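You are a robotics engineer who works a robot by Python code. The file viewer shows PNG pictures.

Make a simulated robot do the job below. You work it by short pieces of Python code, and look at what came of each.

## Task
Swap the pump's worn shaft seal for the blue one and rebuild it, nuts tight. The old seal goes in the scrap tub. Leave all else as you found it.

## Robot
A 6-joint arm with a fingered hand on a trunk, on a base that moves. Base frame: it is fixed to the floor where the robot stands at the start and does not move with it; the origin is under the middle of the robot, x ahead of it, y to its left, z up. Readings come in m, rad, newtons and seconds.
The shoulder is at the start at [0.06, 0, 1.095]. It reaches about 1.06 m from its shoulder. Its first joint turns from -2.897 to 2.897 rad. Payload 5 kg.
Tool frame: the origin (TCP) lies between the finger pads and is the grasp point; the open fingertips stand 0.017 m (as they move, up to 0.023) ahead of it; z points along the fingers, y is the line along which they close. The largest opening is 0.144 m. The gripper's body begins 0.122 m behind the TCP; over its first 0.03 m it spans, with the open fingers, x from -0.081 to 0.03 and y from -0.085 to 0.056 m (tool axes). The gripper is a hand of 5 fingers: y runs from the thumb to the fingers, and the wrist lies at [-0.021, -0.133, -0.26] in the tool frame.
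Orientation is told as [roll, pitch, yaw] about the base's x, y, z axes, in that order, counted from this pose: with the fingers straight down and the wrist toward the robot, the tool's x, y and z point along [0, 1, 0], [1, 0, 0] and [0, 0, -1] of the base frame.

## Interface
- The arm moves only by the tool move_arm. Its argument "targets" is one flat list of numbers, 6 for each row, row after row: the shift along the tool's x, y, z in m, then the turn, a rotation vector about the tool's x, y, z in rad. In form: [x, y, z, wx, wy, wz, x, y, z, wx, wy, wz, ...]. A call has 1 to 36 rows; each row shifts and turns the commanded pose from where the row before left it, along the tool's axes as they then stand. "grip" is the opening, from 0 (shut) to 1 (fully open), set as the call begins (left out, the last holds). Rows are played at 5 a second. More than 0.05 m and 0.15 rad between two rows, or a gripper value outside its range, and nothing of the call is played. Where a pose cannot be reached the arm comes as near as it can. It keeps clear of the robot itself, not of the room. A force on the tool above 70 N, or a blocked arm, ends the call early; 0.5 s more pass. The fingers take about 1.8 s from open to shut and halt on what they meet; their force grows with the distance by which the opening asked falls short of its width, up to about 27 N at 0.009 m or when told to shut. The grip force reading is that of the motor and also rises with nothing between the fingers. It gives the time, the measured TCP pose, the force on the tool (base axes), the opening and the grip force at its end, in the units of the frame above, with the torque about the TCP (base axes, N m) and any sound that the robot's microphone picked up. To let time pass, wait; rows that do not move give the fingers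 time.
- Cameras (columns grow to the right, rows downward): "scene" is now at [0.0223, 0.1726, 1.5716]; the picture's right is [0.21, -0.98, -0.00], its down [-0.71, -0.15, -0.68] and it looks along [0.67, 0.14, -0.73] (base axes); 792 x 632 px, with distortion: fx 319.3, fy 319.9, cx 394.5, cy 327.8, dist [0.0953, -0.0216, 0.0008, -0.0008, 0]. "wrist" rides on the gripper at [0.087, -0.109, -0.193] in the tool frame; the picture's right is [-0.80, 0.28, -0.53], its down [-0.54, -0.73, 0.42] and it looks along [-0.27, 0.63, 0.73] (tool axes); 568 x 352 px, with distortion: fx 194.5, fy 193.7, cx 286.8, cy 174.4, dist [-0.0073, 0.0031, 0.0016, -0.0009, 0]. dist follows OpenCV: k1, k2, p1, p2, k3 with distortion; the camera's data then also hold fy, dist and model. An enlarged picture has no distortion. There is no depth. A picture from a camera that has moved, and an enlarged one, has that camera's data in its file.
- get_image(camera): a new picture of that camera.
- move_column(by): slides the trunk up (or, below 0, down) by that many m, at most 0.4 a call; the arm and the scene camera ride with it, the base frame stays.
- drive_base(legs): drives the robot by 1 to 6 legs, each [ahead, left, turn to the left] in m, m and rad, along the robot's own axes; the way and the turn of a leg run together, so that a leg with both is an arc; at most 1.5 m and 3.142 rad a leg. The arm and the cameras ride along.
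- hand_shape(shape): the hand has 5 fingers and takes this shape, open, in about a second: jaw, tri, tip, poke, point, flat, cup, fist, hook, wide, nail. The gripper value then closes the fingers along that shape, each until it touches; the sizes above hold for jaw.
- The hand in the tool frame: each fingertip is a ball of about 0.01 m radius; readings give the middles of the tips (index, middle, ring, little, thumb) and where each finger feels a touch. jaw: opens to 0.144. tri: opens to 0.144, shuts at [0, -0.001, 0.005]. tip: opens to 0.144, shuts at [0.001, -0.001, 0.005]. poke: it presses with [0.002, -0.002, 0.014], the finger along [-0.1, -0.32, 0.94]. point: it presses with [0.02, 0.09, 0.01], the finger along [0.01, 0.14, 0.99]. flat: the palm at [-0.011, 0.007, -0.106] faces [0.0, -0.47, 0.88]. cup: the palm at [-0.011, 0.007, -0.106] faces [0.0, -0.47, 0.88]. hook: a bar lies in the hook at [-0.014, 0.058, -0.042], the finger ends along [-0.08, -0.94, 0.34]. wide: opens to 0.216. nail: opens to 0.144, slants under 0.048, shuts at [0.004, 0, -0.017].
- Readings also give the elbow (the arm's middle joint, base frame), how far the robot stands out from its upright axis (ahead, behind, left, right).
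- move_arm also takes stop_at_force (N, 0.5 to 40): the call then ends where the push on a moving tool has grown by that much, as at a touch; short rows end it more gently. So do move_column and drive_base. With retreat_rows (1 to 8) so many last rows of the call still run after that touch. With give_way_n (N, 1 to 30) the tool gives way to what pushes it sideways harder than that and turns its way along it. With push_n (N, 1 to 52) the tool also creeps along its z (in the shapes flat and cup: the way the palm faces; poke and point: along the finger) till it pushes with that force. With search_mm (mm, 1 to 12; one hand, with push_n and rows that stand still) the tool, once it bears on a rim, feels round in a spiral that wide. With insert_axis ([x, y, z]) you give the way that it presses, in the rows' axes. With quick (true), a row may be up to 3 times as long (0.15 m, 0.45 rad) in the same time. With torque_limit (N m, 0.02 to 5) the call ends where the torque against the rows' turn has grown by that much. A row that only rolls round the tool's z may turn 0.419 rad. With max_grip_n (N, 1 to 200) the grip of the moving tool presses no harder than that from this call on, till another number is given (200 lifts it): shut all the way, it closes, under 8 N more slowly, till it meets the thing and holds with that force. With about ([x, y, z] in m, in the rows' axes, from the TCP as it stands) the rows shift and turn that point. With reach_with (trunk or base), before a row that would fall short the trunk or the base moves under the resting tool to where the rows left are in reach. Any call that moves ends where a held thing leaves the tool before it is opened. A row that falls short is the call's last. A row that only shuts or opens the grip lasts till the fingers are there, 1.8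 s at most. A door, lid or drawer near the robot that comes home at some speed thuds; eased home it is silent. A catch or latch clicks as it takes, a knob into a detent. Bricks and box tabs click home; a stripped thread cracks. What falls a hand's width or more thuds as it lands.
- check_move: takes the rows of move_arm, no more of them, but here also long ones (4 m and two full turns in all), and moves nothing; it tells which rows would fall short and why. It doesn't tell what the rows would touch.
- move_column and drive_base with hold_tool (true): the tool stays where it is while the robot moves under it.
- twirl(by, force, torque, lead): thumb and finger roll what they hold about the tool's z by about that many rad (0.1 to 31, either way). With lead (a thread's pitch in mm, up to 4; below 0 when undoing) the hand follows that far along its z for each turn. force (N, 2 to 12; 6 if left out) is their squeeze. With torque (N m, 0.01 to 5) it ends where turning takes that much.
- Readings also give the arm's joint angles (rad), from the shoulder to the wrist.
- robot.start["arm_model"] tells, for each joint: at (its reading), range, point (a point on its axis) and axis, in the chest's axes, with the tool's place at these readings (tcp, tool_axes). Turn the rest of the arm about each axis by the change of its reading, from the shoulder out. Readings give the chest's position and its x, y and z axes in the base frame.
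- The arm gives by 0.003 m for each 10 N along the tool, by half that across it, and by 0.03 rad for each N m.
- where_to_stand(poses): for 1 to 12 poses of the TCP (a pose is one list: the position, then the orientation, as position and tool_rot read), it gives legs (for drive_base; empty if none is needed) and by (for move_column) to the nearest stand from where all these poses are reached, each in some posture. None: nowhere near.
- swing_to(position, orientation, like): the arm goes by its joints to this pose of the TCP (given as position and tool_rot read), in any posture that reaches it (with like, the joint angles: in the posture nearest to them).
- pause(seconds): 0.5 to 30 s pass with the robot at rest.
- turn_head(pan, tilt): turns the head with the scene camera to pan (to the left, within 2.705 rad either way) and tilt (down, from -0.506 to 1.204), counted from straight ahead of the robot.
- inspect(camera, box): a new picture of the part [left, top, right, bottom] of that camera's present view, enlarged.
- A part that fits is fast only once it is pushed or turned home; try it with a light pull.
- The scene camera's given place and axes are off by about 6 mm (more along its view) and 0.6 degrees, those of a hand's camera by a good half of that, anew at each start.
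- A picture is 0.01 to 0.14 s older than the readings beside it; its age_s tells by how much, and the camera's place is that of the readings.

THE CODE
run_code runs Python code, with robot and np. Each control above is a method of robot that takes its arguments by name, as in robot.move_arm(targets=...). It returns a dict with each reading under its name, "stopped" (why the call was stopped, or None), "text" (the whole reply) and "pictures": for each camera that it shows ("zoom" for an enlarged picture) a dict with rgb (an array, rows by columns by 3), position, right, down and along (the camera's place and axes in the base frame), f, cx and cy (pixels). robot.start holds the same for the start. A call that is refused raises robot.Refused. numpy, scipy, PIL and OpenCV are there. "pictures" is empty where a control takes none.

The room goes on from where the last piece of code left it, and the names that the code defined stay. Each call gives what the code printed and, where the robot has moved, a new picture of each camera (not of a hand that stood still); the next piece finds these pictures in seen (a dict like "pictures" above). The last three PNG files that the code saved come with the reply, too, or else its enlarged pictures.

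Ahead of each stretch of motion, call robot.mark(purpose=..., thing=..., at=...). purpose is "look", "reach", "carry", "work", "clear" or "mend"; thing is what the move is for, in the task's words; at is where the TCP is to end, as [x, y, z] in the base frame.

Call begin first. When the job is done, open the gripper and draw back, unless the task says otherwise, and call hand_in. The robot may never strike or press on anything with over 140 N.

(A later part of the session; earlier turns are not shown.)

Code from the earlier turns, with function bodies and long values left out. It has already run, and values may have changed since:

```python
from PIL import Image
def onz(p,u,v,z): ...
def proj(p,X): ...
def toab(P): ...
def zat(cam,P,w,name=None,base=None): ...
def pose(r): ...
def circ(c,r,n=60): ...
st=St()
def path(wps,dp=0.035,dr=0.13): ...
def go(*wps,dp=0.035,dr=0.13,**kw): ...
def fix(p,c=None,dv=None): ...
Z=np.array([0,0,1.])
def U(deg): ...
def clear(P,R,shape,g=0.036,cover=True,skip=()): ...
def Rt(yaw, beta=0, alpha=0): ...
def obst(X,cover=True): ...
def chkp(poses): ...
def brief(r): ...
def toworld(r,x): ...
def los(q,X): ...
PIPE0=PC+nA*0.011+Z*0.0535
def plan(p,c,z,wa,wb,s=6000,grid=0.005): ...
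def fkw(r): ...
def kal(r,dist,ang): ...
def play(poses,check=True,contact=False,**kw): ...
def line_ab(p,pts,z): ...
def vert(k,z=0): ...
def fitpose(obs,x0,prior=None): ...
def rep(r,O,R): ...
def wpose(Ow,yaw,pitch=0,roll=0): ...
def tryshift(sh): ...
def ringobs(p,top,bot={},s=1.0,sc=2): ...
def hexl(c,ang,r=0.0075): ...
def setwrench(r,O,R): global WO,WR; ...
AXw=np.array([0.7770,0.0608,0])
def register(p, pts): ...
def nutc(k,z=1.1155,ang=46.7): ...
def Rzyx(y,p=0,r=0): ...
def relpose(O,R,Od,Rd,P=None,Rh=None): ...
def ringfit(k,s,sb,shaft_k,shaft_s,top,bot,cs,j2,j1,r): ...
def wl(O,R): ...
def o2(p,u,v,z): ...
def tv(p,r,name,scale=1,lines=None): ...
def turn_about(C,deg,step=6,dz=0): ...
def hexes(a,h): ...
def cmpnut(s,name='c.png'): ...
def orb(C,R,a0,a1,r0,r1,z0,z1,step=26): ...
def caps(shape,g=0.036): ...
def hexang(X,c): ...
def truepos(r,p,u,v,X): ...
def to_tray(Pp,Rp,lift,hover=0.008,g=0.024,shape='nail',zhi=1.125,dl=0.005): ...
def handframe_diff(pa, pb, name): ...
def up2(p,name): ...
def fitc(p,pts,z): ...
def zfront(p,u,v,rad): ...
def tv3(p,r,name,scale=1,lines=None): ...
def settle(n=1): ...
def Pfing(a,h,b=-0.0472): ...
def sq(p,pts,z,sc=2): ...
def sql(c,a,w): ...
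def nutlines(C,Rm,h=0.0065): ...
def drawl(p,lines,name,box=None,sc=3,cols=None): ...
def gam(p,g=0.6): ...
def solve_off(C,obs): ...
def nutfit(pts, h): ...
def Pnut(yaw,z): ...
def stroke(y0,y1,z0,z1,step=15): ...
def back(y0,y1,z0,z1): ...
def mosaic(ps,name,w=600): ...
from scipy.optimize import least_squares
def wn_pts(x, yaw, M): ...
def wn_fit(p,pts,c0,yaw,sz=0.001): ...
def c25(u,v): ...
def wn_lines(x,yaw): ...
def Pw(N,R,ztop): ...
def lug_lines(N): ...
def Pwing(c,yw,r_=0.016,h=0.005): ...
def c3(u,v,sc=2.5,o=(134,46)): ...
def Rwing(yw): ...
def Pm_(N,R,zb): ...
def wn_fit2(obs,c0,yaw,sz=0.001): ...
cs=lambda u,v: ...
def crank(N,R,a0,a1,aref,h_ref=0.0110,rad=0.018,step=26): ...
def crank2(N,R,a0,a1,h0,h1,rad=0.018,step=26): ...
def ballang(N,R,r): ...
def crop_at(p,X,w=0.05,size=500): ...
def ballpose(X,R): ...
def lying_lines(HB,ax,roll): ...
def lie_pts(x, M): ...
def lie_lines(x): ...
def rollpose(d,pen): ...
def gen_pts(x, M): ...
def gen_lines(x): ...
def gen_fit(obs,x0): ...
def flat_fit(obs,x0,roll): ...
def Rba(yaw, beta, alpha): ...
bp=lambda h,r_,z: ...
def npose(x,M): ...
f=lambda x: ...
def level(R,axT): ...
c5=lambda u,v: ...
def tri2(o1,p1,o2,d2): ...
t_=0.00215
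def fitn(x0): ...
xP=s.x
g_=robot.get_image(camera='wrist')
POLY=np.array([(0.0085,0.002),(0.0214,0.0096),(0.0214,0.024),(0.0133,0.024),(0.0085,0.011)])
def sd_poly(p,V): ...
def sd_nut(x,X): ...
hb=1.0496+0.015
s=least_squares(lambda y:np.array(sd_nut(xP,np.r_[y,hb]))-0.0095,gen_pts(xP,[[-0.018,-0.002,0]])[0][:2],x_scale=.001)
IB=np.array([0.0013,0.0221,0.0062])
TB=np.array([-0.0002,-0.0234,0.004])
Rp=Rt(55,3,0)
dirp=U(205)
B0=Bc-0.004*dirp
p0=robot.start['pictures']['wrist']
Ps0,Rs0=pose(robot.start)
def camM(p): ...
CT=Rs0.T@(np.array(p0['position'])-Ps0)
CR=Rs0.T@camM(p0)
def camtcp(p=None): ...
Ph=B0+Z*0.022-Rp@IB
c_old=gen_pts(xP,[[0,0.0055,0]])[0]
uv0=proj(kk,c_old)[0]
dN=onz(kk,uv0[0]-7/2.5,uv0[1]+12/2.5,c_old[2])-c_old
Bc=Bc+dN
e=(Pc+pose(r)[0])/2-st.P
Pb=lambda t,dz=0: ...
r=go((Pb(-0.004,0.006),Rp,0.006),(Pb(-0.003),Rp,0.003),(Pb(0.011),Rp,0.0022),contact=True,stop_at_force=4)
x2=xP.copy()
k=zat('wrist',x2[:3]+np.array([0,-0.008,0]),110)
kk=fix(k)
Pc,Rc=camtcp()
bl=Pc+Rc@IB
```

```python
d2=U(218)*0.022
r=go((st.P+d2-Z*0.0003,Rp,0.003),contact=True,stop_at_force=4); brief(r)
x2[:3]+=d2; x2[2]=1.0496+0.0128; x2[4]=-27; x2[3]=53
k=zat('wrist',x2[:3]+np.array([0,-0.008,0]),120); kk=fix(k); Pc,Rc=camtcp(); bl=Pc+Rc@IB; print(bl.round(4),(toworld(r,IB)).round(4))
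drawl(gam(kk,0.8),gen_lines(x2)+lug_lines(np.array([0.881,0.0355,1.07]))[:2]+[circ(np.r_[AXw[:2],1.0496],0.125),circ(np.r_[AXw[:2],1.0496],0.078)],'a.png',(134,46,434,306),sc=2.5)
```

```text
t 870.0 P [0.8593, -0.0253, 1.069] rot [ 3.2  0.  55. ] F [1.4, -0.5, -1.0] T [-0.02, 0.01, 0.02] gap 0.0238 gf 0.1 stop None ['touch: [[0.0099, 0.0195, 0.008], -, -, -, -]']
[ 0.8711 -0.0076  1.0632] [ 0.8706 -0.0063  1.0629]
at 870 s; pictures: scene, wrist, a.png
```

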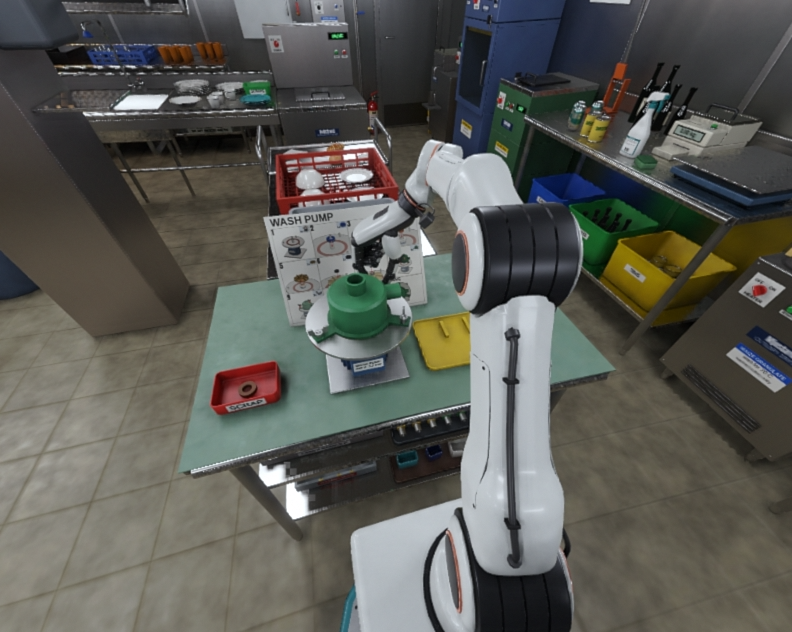

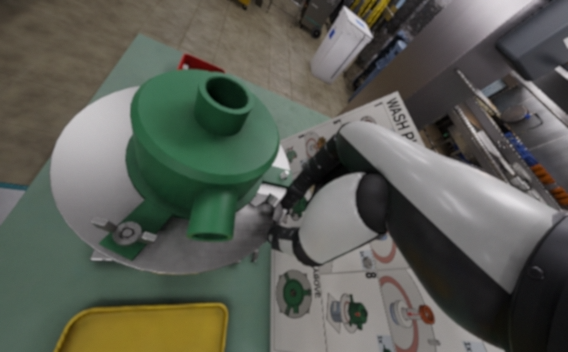

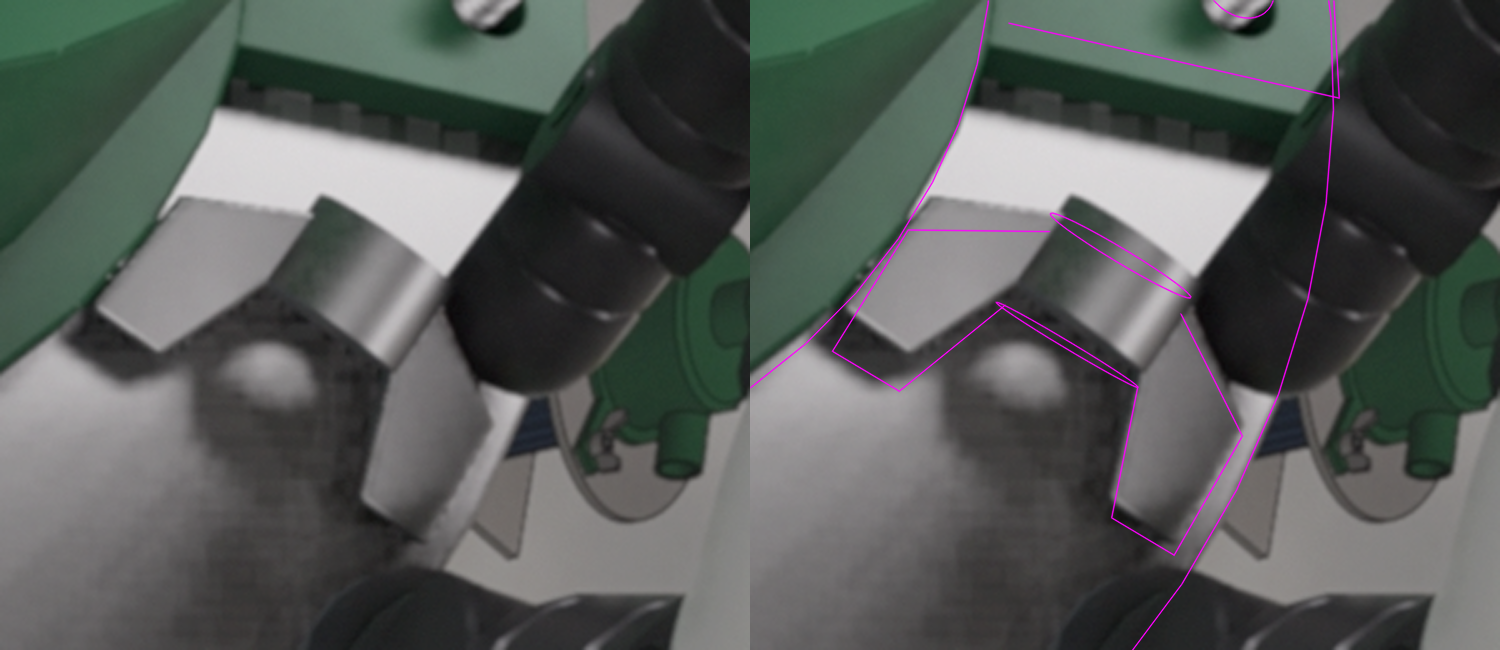

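```python
def sidefit(kk,pts,x0,zs,ax=None):
    M=np.array([[.0214,.0096,t_],[.0214,.024,t_],[.0133,.024,t_],[-.0214,.0096,t_],[-.0214,.024,t_],[-.0133,.024,t_],[0,0,0],[0,.011,0]])
    idx=[i for i,q in enumerate(pts) if q is not None]; uv=np.array([pts[i] for i in idx]); th=np.linspace(0,2*np.pi,25)
    hubp=np.r_[np.c_[.0088*np.cos(th),0*th,.0088*np.sin(th)],np.c_[.0088*np.cos(th),.011+0*th,.0088*np.sin(th)]]
    wp=np.array([[s_*r_,h,-t_] for s_ in (1,-1) for r_,h in POLY])
    def f(x):
        return np.r_[(proj(kk,gen_pts(x,M[idx]))-uv).ravel(),(gen_pts(x,hubp)[:,2].min()-zs)/0.0004,(gen_pts(x,wp)[:,2].min()-zs)/0.0006]
    s=least_squares(f,x0,x_scale=[.001]*3+[1]*3); print(s.x.round(4),s.fun.round(1)); return s.x
pts=[c3(*q) for q in [(181,196),(96,307),(159,352),(492,424),(420,543),(362,496),(383,237),(329,326)]]
x3=sidefit(kk,pts,x2,1.0496)
Q=gen_pts(x3,np.array([[0,0,0],[0,.011,0],[.0214,.0096,0],[.0214,.024,0],[-.0214,.024,0]]))
for q in Q: print(q.round(4),np.round(toab(q),4),'r',np.linalg.norm((q-AXw)[:2]).round(4),'h',(q[2]-1.0496).round(4))
print('lug edge',np.round(toab(onz(kk,*c3(400,78),1.0576)),4),'stud',np.round(toab(onz(kk,*c3(486,-3),1.0576)),4))
drawl(gam(kk,0.8),gen_lines(x3),'a.png',(134,46,434,306),sc=2.5)
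```

```text
[  0.8559   0.0018   1.0619  48.2339 -22.4614   3.5723] [-0.7 -0.9  0.5  0.3  0.5  0.5  0.7  0.9  0.2 -1.  -0.4  0.7  0.2  0.7 -1.  -1.3 -0.  -0.1]
[0.8559 0.0018 1.0619] [0.8332 0.1957] r 0.0985 h 0.0123
[ 0.8491 -0.0058  1.0577] [0.8283 0.1868] r 0.0981 h 0.0081
[0.8337 0.009  1.0595] [0.8099 0.1977] r 0.0768 h 0.0099
[ 0.8248 -0.0009  1.054 ] [0.8036 0.186 ] r 0.0781 h 0.0044
[ 0.8574 -0.0286  1.0515] [0.8415 0.1664] r 0.1202 h 0.0019
lug edge [0.8378 0.2183] stud [0.8496 0.2319]
at 870 s; pictures: a.png
```

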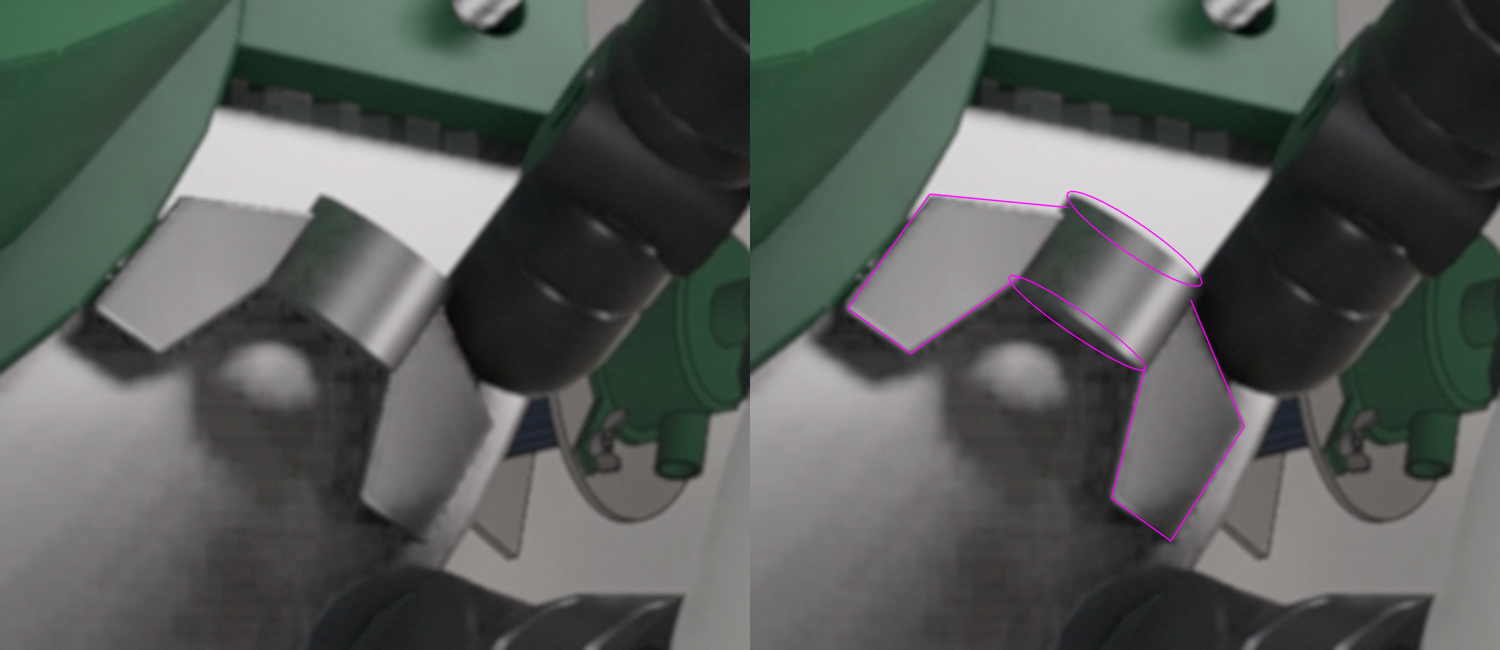

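```python
hd=x3[3]; IB2=np.array([0.0013,0.0197,0.0060]); TB2=np.array([-0.0002,-0.0210,0.004])
Bi=np.r_[x3[:2],1.0496+0.0135]+0.0125*U(hd)+0.0005*U(hd-90)
for be in (0,3,6,9,12):
    R_=Rt(45,be,3); P=Bi-R_@IB2; T=P+R_@TB2
    C=caps('tip',0.019); X=C[:,:3]@R_.T+P; D={k_:round(float((v-C[:,3]).min()),4) for k_,v in obst(X,True).items()}
    print(be,P.round(4),D,'thumb h',(T[2]-1.0496).round(4),np.round(sd_nut(x3,T),4),np.round(sd_nut(x3,Bi),4))
print(st.P,Pc,pose(r)[0],r['fingertips'])
```

```text
0 [ 0.8513 -0.0043  1.0681] {'plate': 0.0025, 'motor': 0.0157, 'table': 0.1521, 'cover': 0.0192, 'inlet': 0.0512, 'pipe': 0.0193, 'sheet': 0.1011} thumb h 0.0134 [0.015  0.0154] [0.012  0.0161]
3 [ 0.8516 -0.0045  1.068 ] {'plate': 0.0024, 'motor': 0.0158, 'table': 0.1521, 'cover': 0.0212, 'inlet': 0.0574, 'pipe': 0.0217, 'sheet': 0.0968} thumb h 0.0133 [0.015  0.0155] [0.012  0.0161]
6 [ 0.8518 -0.0047  1.0679] {'plate': 0.0024, 'motor': 0.0159, 'table': 0.1521, 'cover': 0.0213, 'inlet': 0.0634, 'pipe': 0.0241, 'sheet': 0.0926} thumb h 0.0132 [0.015  0.0155] [0.012  0.0161]
9 [ 0.852  -0.0049  1.0678] {'plate': 0.0024, 'motor': 0.016, 'table': 0.152, 'cover': 0.0214, 'inlet': 0.0654, 'pipe': 0.0263, 'sheet': 0.0884} thumb h 0.0131 [0.015  0.0156] [0.012  0.0161]
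12 [ 0.8522 -0.0051  1.0677] {'plate': 0.0024, 'motor': 0.016, 'table': 0.152, 'cover': 0.0215, 'inlet': 0.0655, 'pipe': 0.0286, 'sheet': 0.0843} thumb h 0.013 [0.0151 0.0156] [0.012  0.0161]
[ 0.8586 -0.0252  1.0708] [ 0.8598 -0.0267  1.0693] [ 0.8593 -0.0253  1.069 ] [[-0.0004, 0.0216, 0.0063], [-0.0119, -0.0046, -0.0669], [-0.0342, -0.0098, -0.0781], [-0.0516, -0.0118, -0.0877], [-0.0002, -0.0234, 0.004]]
at 870 s; pictures: none, as the robot has not moved
```

```python
e=np.array([0.0012,-0.0015,-0.0016]); Ra=Rt(45,3,3); Pa=Bi-Ra@IB2
Rm_=Rt(50,3,1.5)
w1=np.array([0.8745,0.0015,1.0496+0.020])-Rm_@IB-e
r=go((w1,Rm_,0.005),(Pa+Z*0.007+np.array([0.004,-0.0015,0])-e,Ra,0.005),(Pa+Z*0.005-e,Ra,0.003),contact=True,stop_at_force=4,grip=0.019/0.144); brief(r); print(r['fingertips'])
k=zat('wrist',x3[:3]+np.array([-0.004,-0.006,0]),120); kk=fix(k); Pc,Rc=camtcp(); bi=Pc+Rc@np.array(r['fingertips'][0]); bt=Pc+Rc@np.array(r['fingertips'][4]); print(bi.round(4),bt.round(4),(Pc-st.P).round(4))
drawl(gam(kk,0.8),gen_lines(x3)+[circ(np.r_[bi[:2],1.0496+0.013],0.0095),circ(np.r_[bt[:2],1.0496+0.013],0.0105)],'a.png',(134,46,434,306),sc=2.5)
```

```text
t 872.1 P [0.851, -0.002, 1.0731] rot [ 2.8 -2.9 44.9] F [1.2, 0.0, -0.2] T [0.02, 0.0, 0.0] gap 0.0219 gf 0.0 stop None []
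[[0.0007, 0.0198, 0.0053], [-0.0119, -0.0046, -0.0669], [-0.0347, -0.01, -0.0788], [-0.0512, -0.0119, -0.0877], [-0.0005, -0.0208, 0.0038]]
[0.8648 0.0119 1.0688] [ 0.837  -0.0177  1.0682] [ 0.001   0.0001 -0.0015]
at 872 s; pictures: scene, wrist, a.png
```

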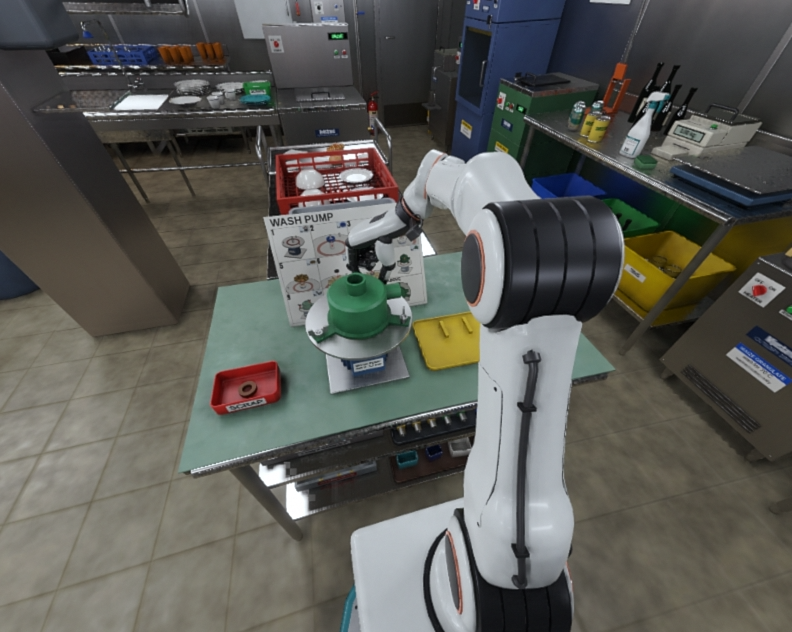

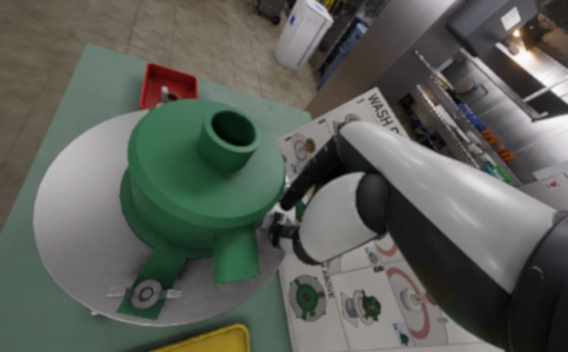

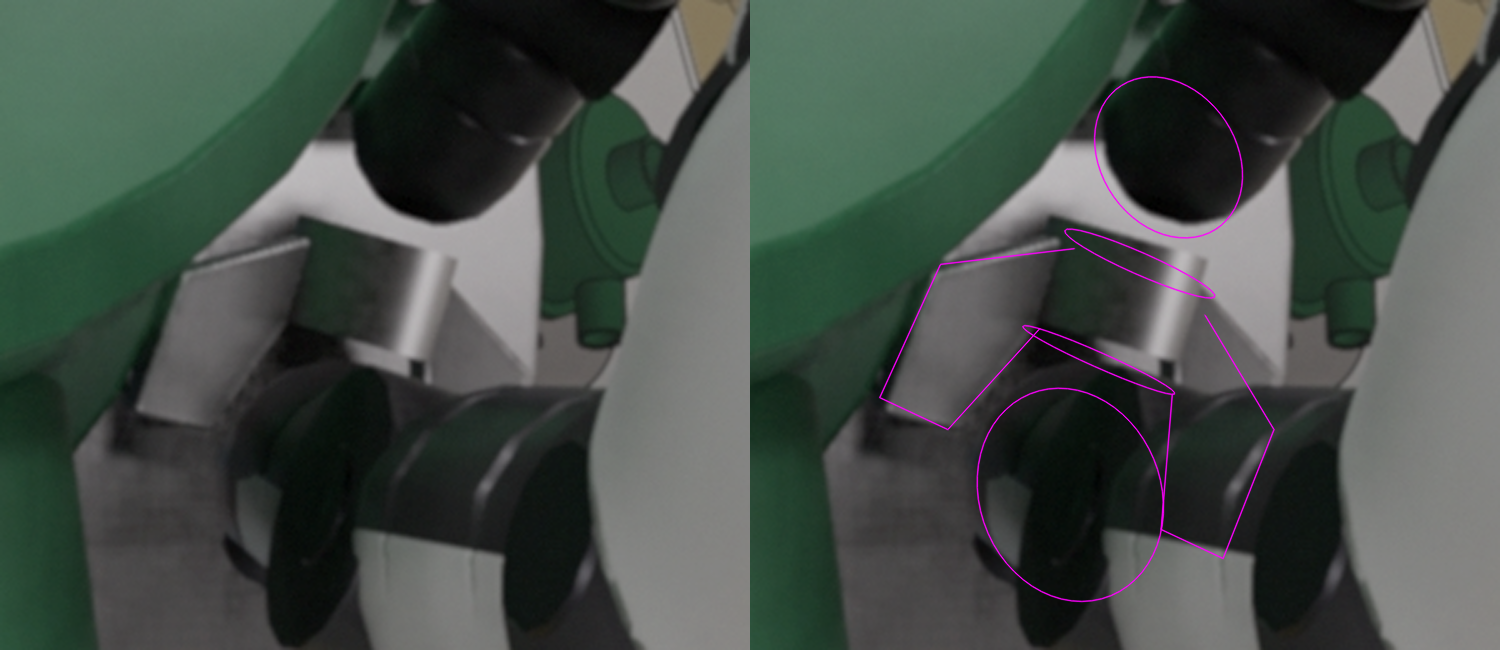

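```python
pts=[c3(*q) if q else None for q in [(183,275),(136,410),(208,428),(532,380),None,None,(378,235),(359,340)]]
x4=sidefit(kk,pts,x3,1.0496)
for nm,b in (('index',bi),('thumb',bt)):
    d=b-x4[:3]; print(nm,'along',(d@U(x4[3])).round(4),'inward',(d@U(x4[3]+90)).round(4),'h',(b[2]-1.0496).round(4),np.round(sd_nut(x4,b),4),np.round(sd_nut(x4,np.r_[b[:2],1.0496+0.0135]),4),np.round(toab(b),4))
drawl(gam(kk,0.7),gen_lines(x4)+[circ(np.r_[bi[:2],1.0496+0.013],0.0095),circ(np.r_[bt[:2],1.0496+0.013],0.0105)],'a.png',(134,46,434,306),sc=2.5)
```

```text
[  0.8561   0.0046   1.0623  57.5284 -26.4425  -0.1501] [-0.4 -1.1  0.5  0.3  0.4  1.1  0.7 -0.3  1.7  1.  -2.9 -1.  -0.2  0.1]
index along 0.0109 inward -0.0035 h 0.0192 [0.0126 0.0155] [0.0101 0.0133] [0.8396 0.2076]
thumb along -0.0291 inward 0.0042 h 0.0186 [0.0157 0.0182] [0.0156 0.0147] [0.8192 0.1725]
at 872 s; pictures: a.png
```

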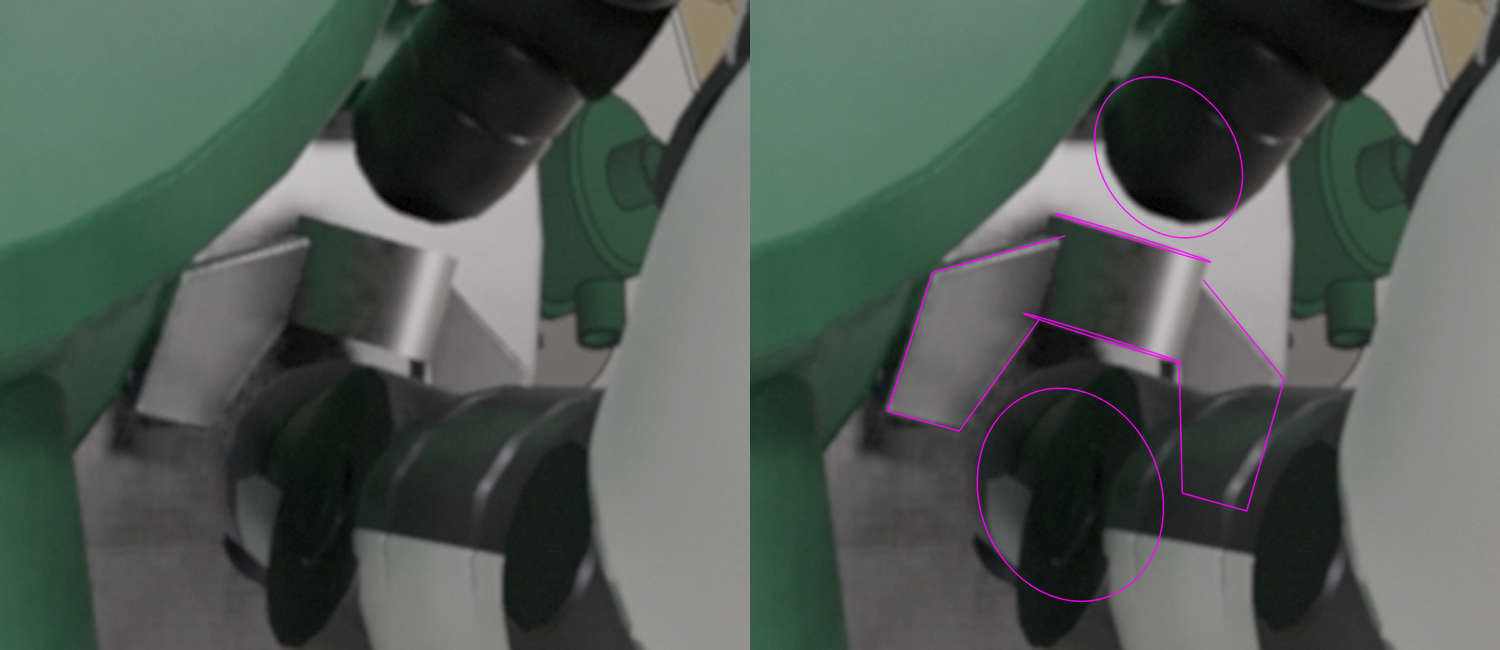

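```python
IB3=np.array(r['fingertips'][0]); TB3=np.array(r['fingertips'][4])
e=Pc-st.P; hd=x4[3]; Ra=Rt(55.5,3,3)
Bi=np.r_[x4[:2],1.0496+0.0135]+0.0108*U(hd)+0.0004*U(hd-90); Pa=Bi-Ra@IB3
T=Pa+Ra@TB3; print(((T-x4[:3])@U(hd+90)).round(4),T[2]-1.0496)
r=go((Pa+Z*0.004-e,Ra,0.003),(Pa-Z*0.0025-e,Ra,0.001),dr=0.06,contact=True,stop_at_force=1.8); brief(r)
k=zat('wrist',x4[:3]+np.array([-0.004,-0.006,0]),120); kk=fix(k); Pc,Rc=camtcp(); bi=Pc+Rc@np.array(r['fingertips'][0]); bt=Pc+Rc@np.array(r['fingertips'][4]); print(bi.round(4),bt.round(4),(Pc-st.P).round(4),toworld(r,IB3)[2]-1.0496)
drawl(gam(kk,0.7),gen_lines(x4)+[circ(bi,0.0095),circ(bt,0.0105)],'a.png',(134,46,434,306),sc=2.5)
```

```text
-0.0002 0.012808334520102216
t 874.6 P [0.8512, -0.0023, 1.0679] rot [ 3.1 -2.6 55.3] F [0.2, -0.2, 0.1] T [-0.02, 0.01, 0.0] gap 0.0213 gf 0.0 stop stopped in row 10: the force on the tool changed by as much as was asked; the commanded pose now lies on the row's line, as far along as the tool got ['touch: [-, -, -, -, [0.0051, -0.0249, 0.0181]]', "stopped in row 10: the force on the tool changed by as much as was asked; the commanded pose now lies on the row's line, as far along as the tool got"]
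[0.8627 0.0158 1.0641] [ 0.8407 -0.0184  1.0637] [0.0014 0.0024 0.0005] 0.013961544252703018
at 875 s; pictures: scene, wrist, a.png
```

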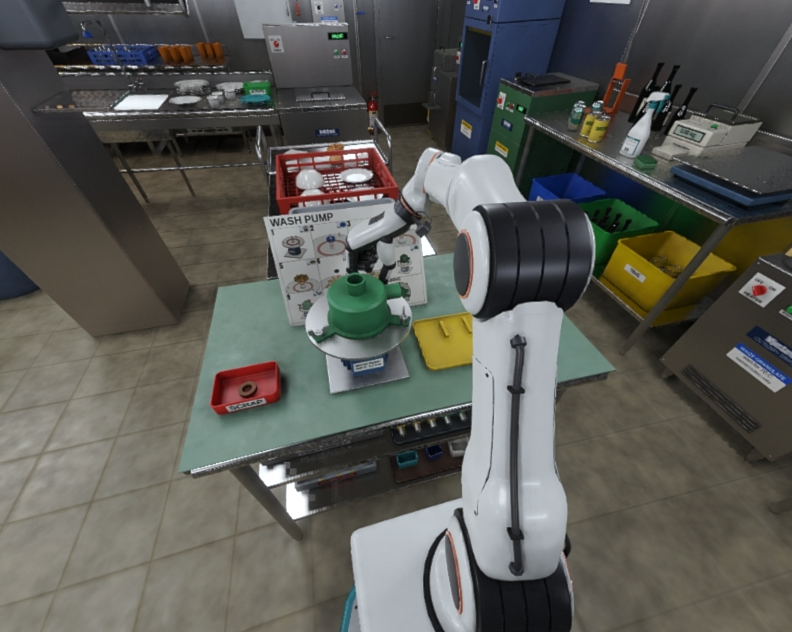

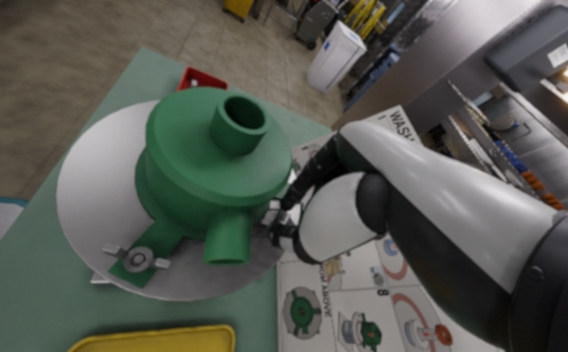

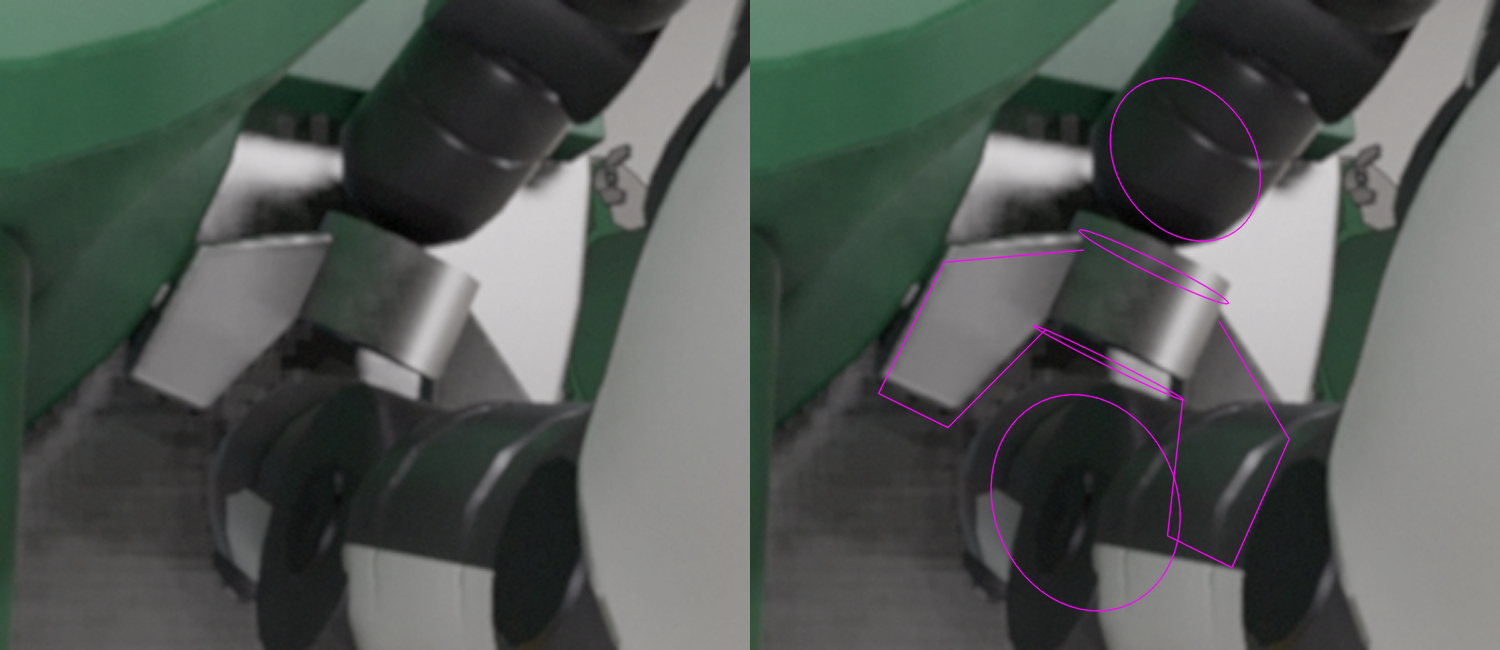

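```python
r=play([(st.P+U(hd)*0.0007,st.R)]+[(st.P+U(hd)*0.0014,st.R)]*6,grip=0.0,max_grip_n=6,contact=True); brief(r); print(r['fingertips'])
k=zat('wrist',x4[:3]+np.array([-0.004,-0.006,0]),120); kk=fix(k); Pc,Rc=camtcp(); bi=Pc+Rc@np.array(r['fingertips'][0]); bt=Pc+Rc@np.array(r['fingertips'][4]); print(bi.round(4),bt.round(4))
drawl(gam(kk,0.7),gen_lines(x4)+[circ(bi,0.0095),circ(bt,0.0105)],'a.png',(134,46,434,306),sc=2.5)
```

```text
t 876.8 P [0.8515, -0.0019, 1.0679] rot [ 2.9 -2.6 55.3] F [0.5, -1.1, 0.3] T [0.01, 0.06, 0.0] gap 0.0072 gf 5.9 stop None ['mean force: [0.53, -0.1, 0.03]', 'touch: [[0.0019, 0.0071, 0.0055], -, -, -, [0.0021, -0.0033, 0.0037]]']
[[0.0017, 0.0143, 0.0063], [-0.0124, -0.004, -0.0817], [-0.0364, -0.0076, -0.0915], [-0.0522, -0.0083, -0.099], [-0.0003, -0.0132, 0.0044]]
[0.859  0.0123 1.063 ] [ 0.8452 -0.0116  1.0635]
at 877 s; pictures: scene, wrist, a.png
```

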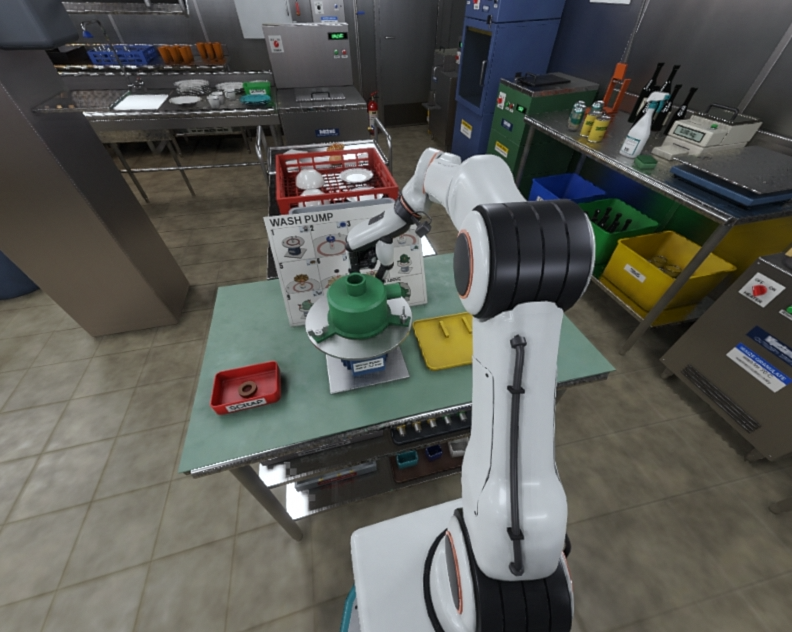

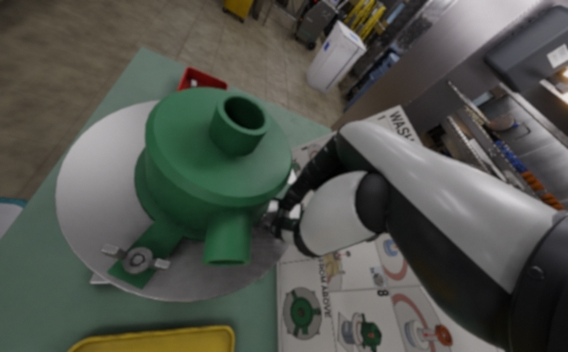

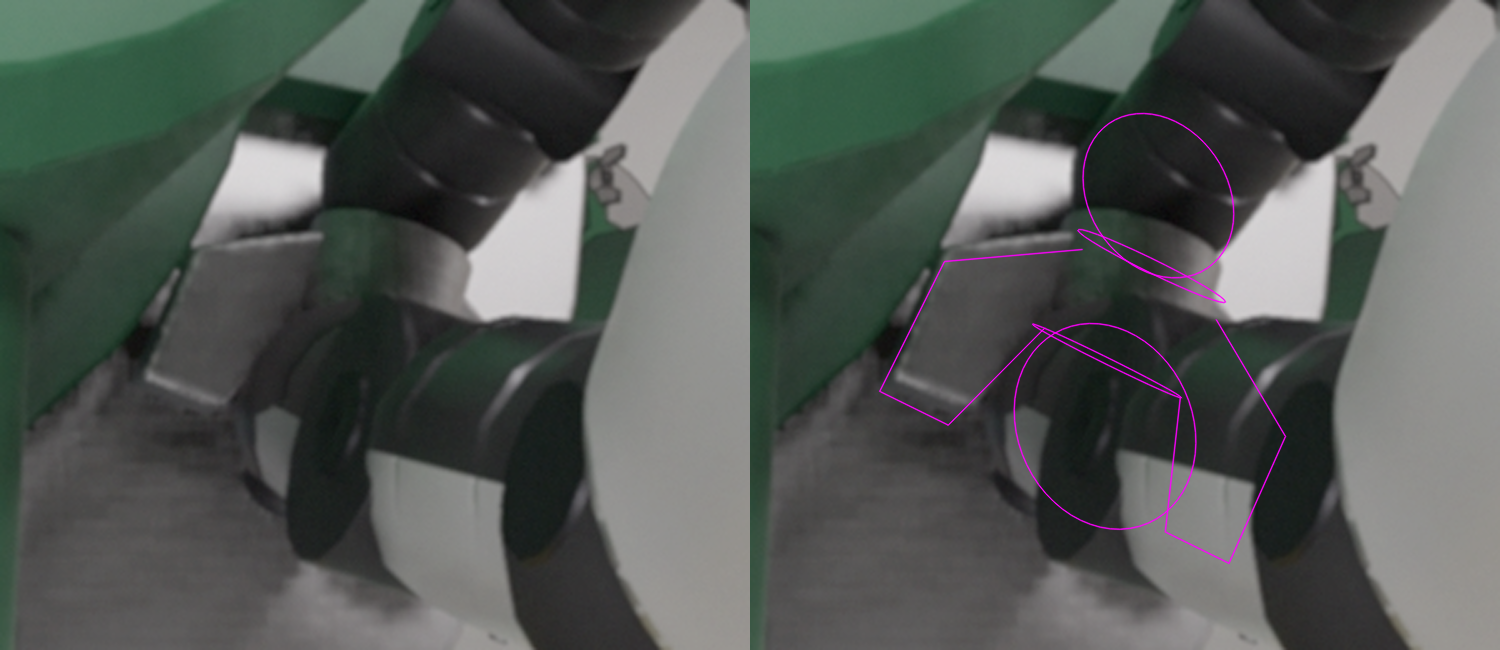

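```python
r=go((st.P+np.array([0.001,-0.0007,0.004]),None,0.002),(st.P+np.array([0.002,-0.0015,0.012]),None,0.004),max_grip_n=9,contact=True); brief(r); print(r['fingertips'])
k=zat('wrist',toworld(r,[0.002,-0.003,0.006]),120); kk=fix(k); Image.fromarray(gam(k,0.6)['rgb']).resize((1136,704),Image.BICUBIC).save('a.png')
```

```text
t 878.5 P [0.8543, -0.0019, 1.0812] rot [ 3.2 -2.8 55.3] F [-0.2, 0.2, 0.5] T [-0.06, 0.02, 0.02] gap 0.0063 gf 9.3 stop None ['touch: [[0.0023, 0.0092, 0.0048], -, -, -, [0.0017, -0.0032, 0.0034]]']
[[0.0013, 0.0153, 0.0062], [-0.0118, -0.0025, -0.0832], [-0.0351, -0.0059, -0.0929], [-0.0517, -0.0078, -0.1003], [0.0011, -0.0116, 0.0042]]
at 878 s; pictures: scene, wrist, a.png
```

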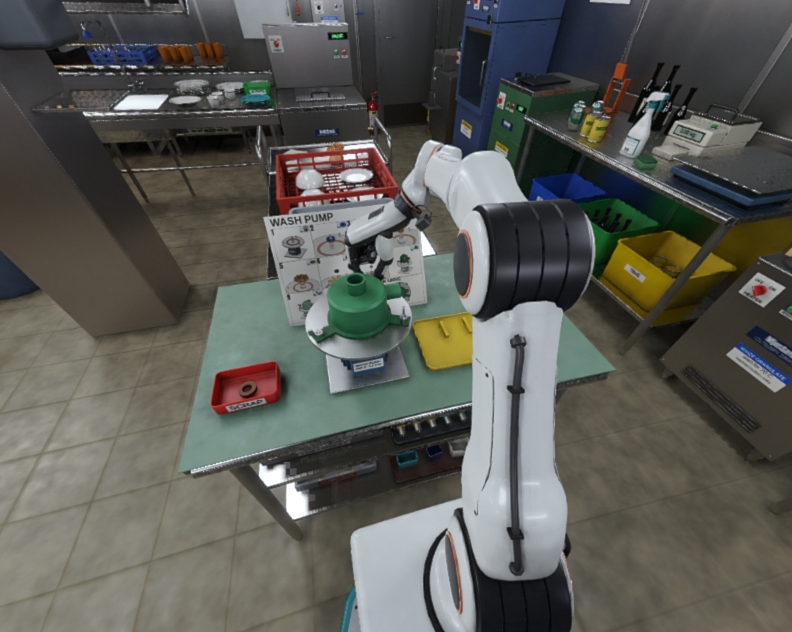

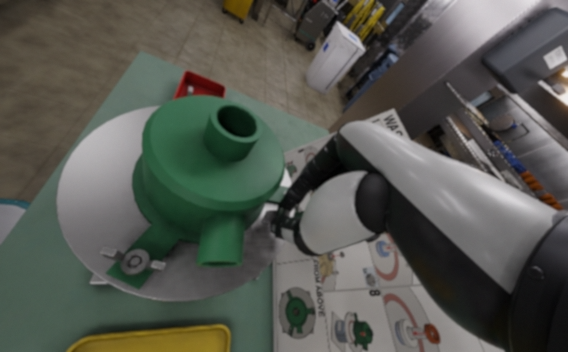

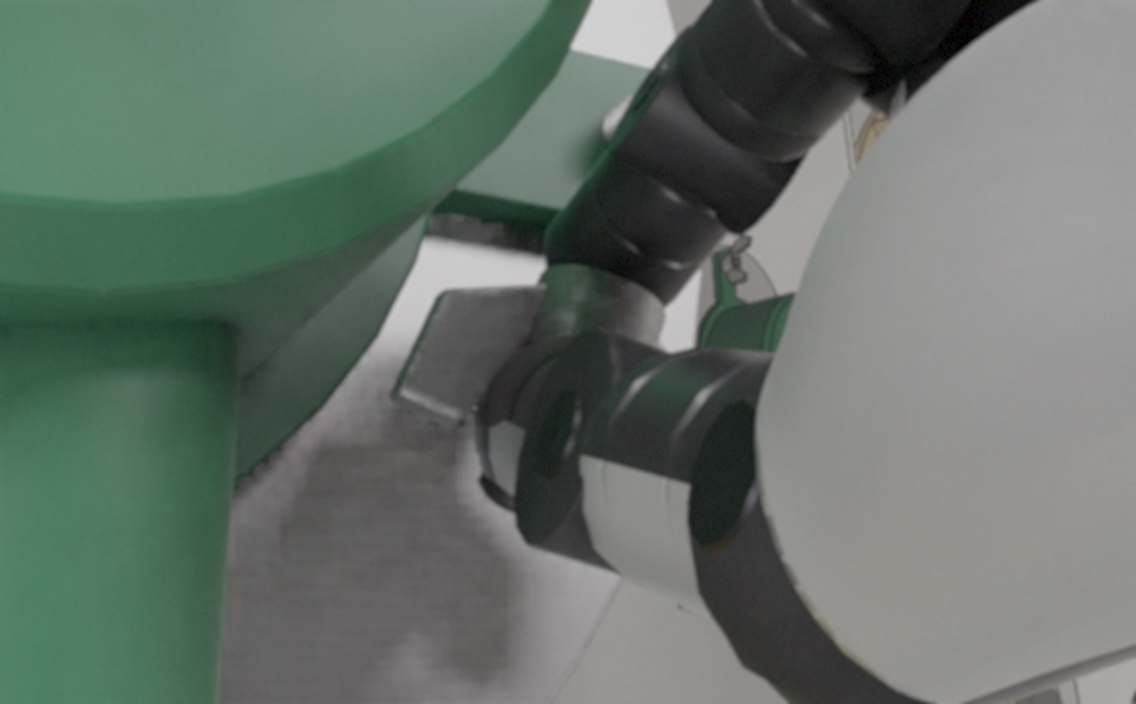

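```python
Rl=Rt(-1.5,3,2); Pl=np.array([0.650,-0.372,0.8995+0.0185])
ps=path([(st.P+np.array([0.012,-0.008,0.05]),None,0.018),((0.85,-0.09,1.16),None),((0.76,-0.26,1.12),Rt(30,3,2)),(Pl+Z*0.05,Rl),(Pl+Z*0.012,Rl,0.010)],dp=0.03,dr=0.1)
print(len(ps),chkp(ps),[clear(P,R,'tip',0.007) for P,R in ps[1:16:2]])
robot.mark(purpose='mend',thing='toppled wing nut',at=[float(x) for x in Pl])
r=play(ps); brief(r)
c=toworld(r,[0.002,0.002,0.006])
k=zat('wrist',c,110); s_=zat('scene',c,60); Image.fromarray(gam(k,0.7)['rgb']).resize((1136,704),Image.BICUBIC).save('a.png'); Image.fromarray(gam(s_,0.7)['rgb']).save('b.png')
```

```text
25 every row is in reach [(0.0291, 'cover'), (0.0497, 'cover'), (0.0853, 'pipe'), (0.0974, 'pipe'), (0.1304, 'pipe'), (0.1624, 'sheet'), (0.1856, 'table'), (0.1476, 'table')]
t 884.4 P [0.6518, -0.3714, 0.9299] rot [ 2.9 -1.8 -1.3] F [-0.3, 0.0, -0.5] T [-0.01, 0.01, -0.03] gap 0.0077 gf 8.6 stop None ['touch: [[0.0018, 0.0076, 0.003], -, -, -, [0.0023, -0.0022, 0.0011]]']
at 884 s; pictures: scene, wrist, a.png, b.png
```

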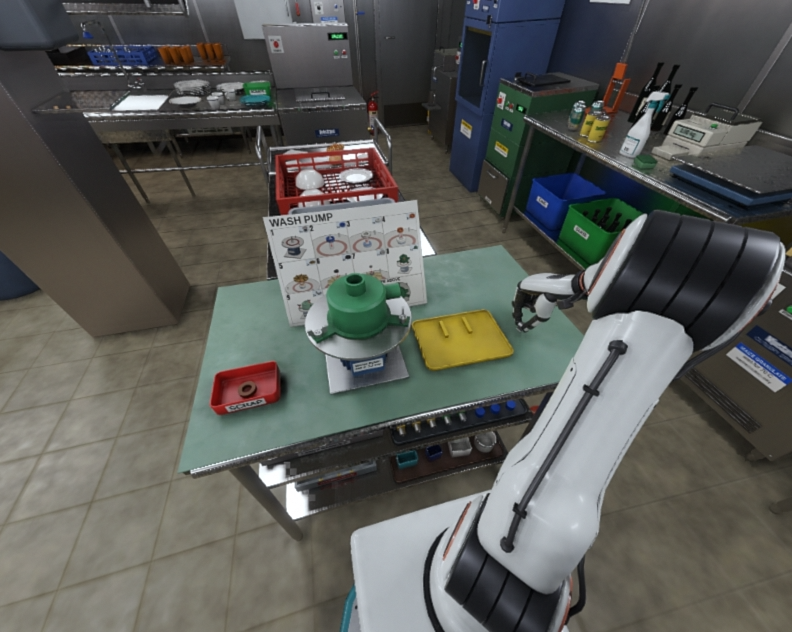

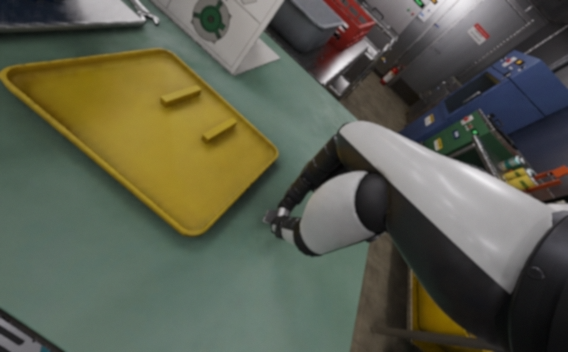

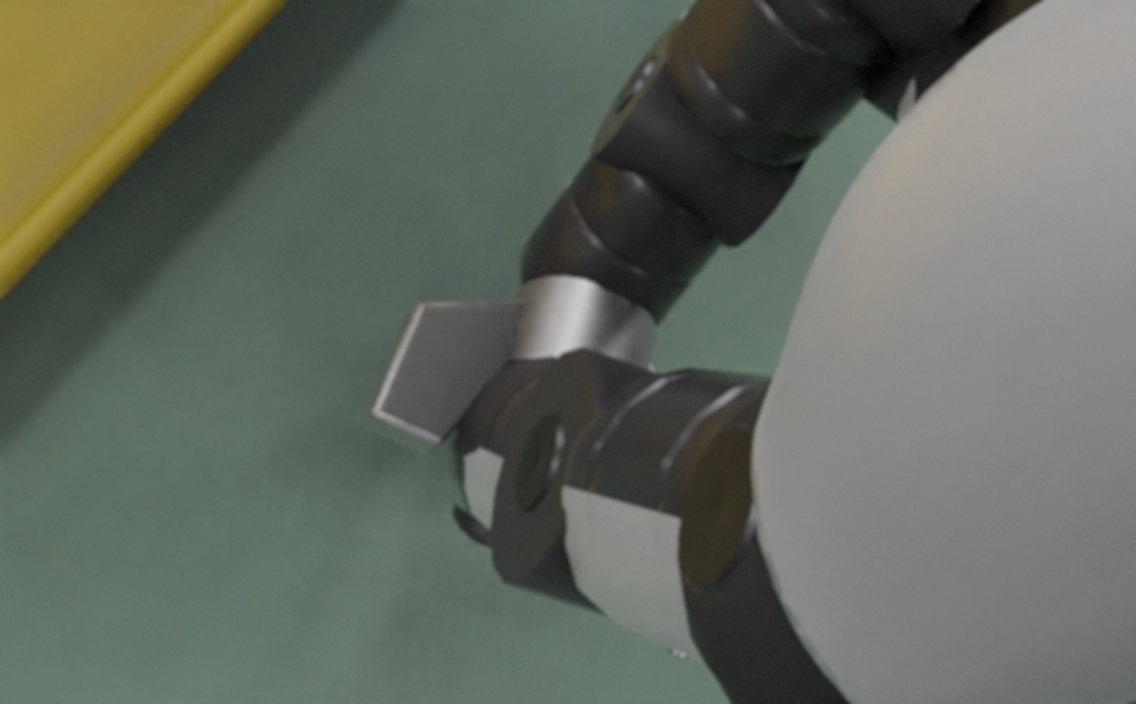

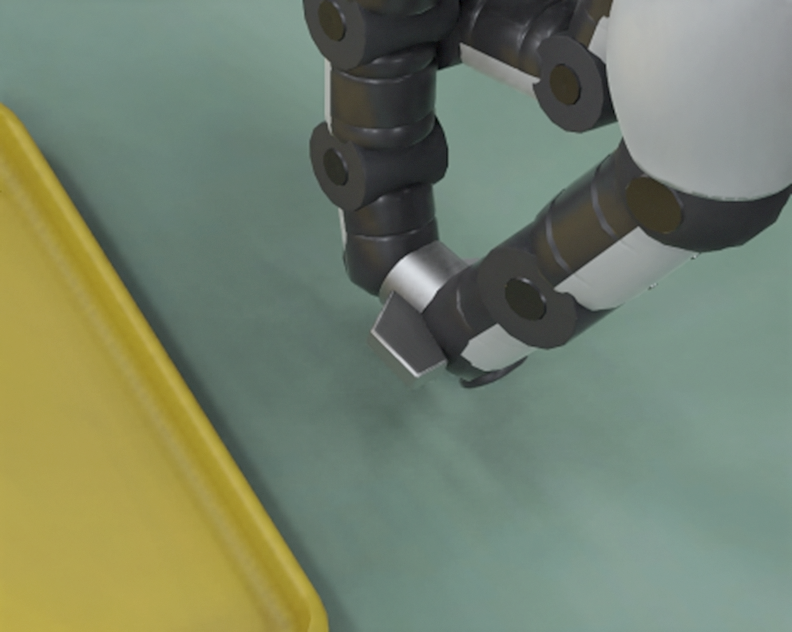

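```python
Rl=Rt(-1.5,13,1); Pl=np.array([0.650,-0.400,0.8995+0.0185])
r=go((Pl+Z*0.007,Rl,0.007),(Pl-Z*0.003,Rl,0.0013),dr=0.05,contact=True,stop_at_force=1.8); brief(r)
r=play([(st.P,st.R)]*3,grip=0.0135/0.144,contact=True); brief(r)
c=toworld(r,[0.002,0.002,0.006])
k=zat('wrist',c,110); s_=zat('scene',c,60); Image.fromarray(gam(k,0.7)['rgb']).resize((1136,704),Image.BICUBIC).save('a.png'); Image.fromarray(gam(s_,0.7)['rgb']).save('b.png')
```

```text
t 887.6 P [0.6503, -0.4021, 0.918] rot [12.9 -1.  -1.5] F [-0.5, 0.5, 1.0] T [0.01, 0.04, -0.03] gap 0.0063 gf 9.0 stop None ['touch: [[0.0016, 0.008, 0.0016], -, -, -, [0.0012, -0.0036, 0.0029]]']
t 889.2 P [0.6504, -0.402, 0.918] rot [12.9 -1.  -1.5] F [0.2, 0.0, 0.5] T [0.0, 0.01, -0.03] gap 0.015 gf 0.0 stop None ['mean force: [0.25, 0.01, 1.07]', 'touch: [-, -, -, -, [-0.0068, -0.0161, 0.016]]']
at 889 s; pictures: scene, wrist, a.png, b.png
```

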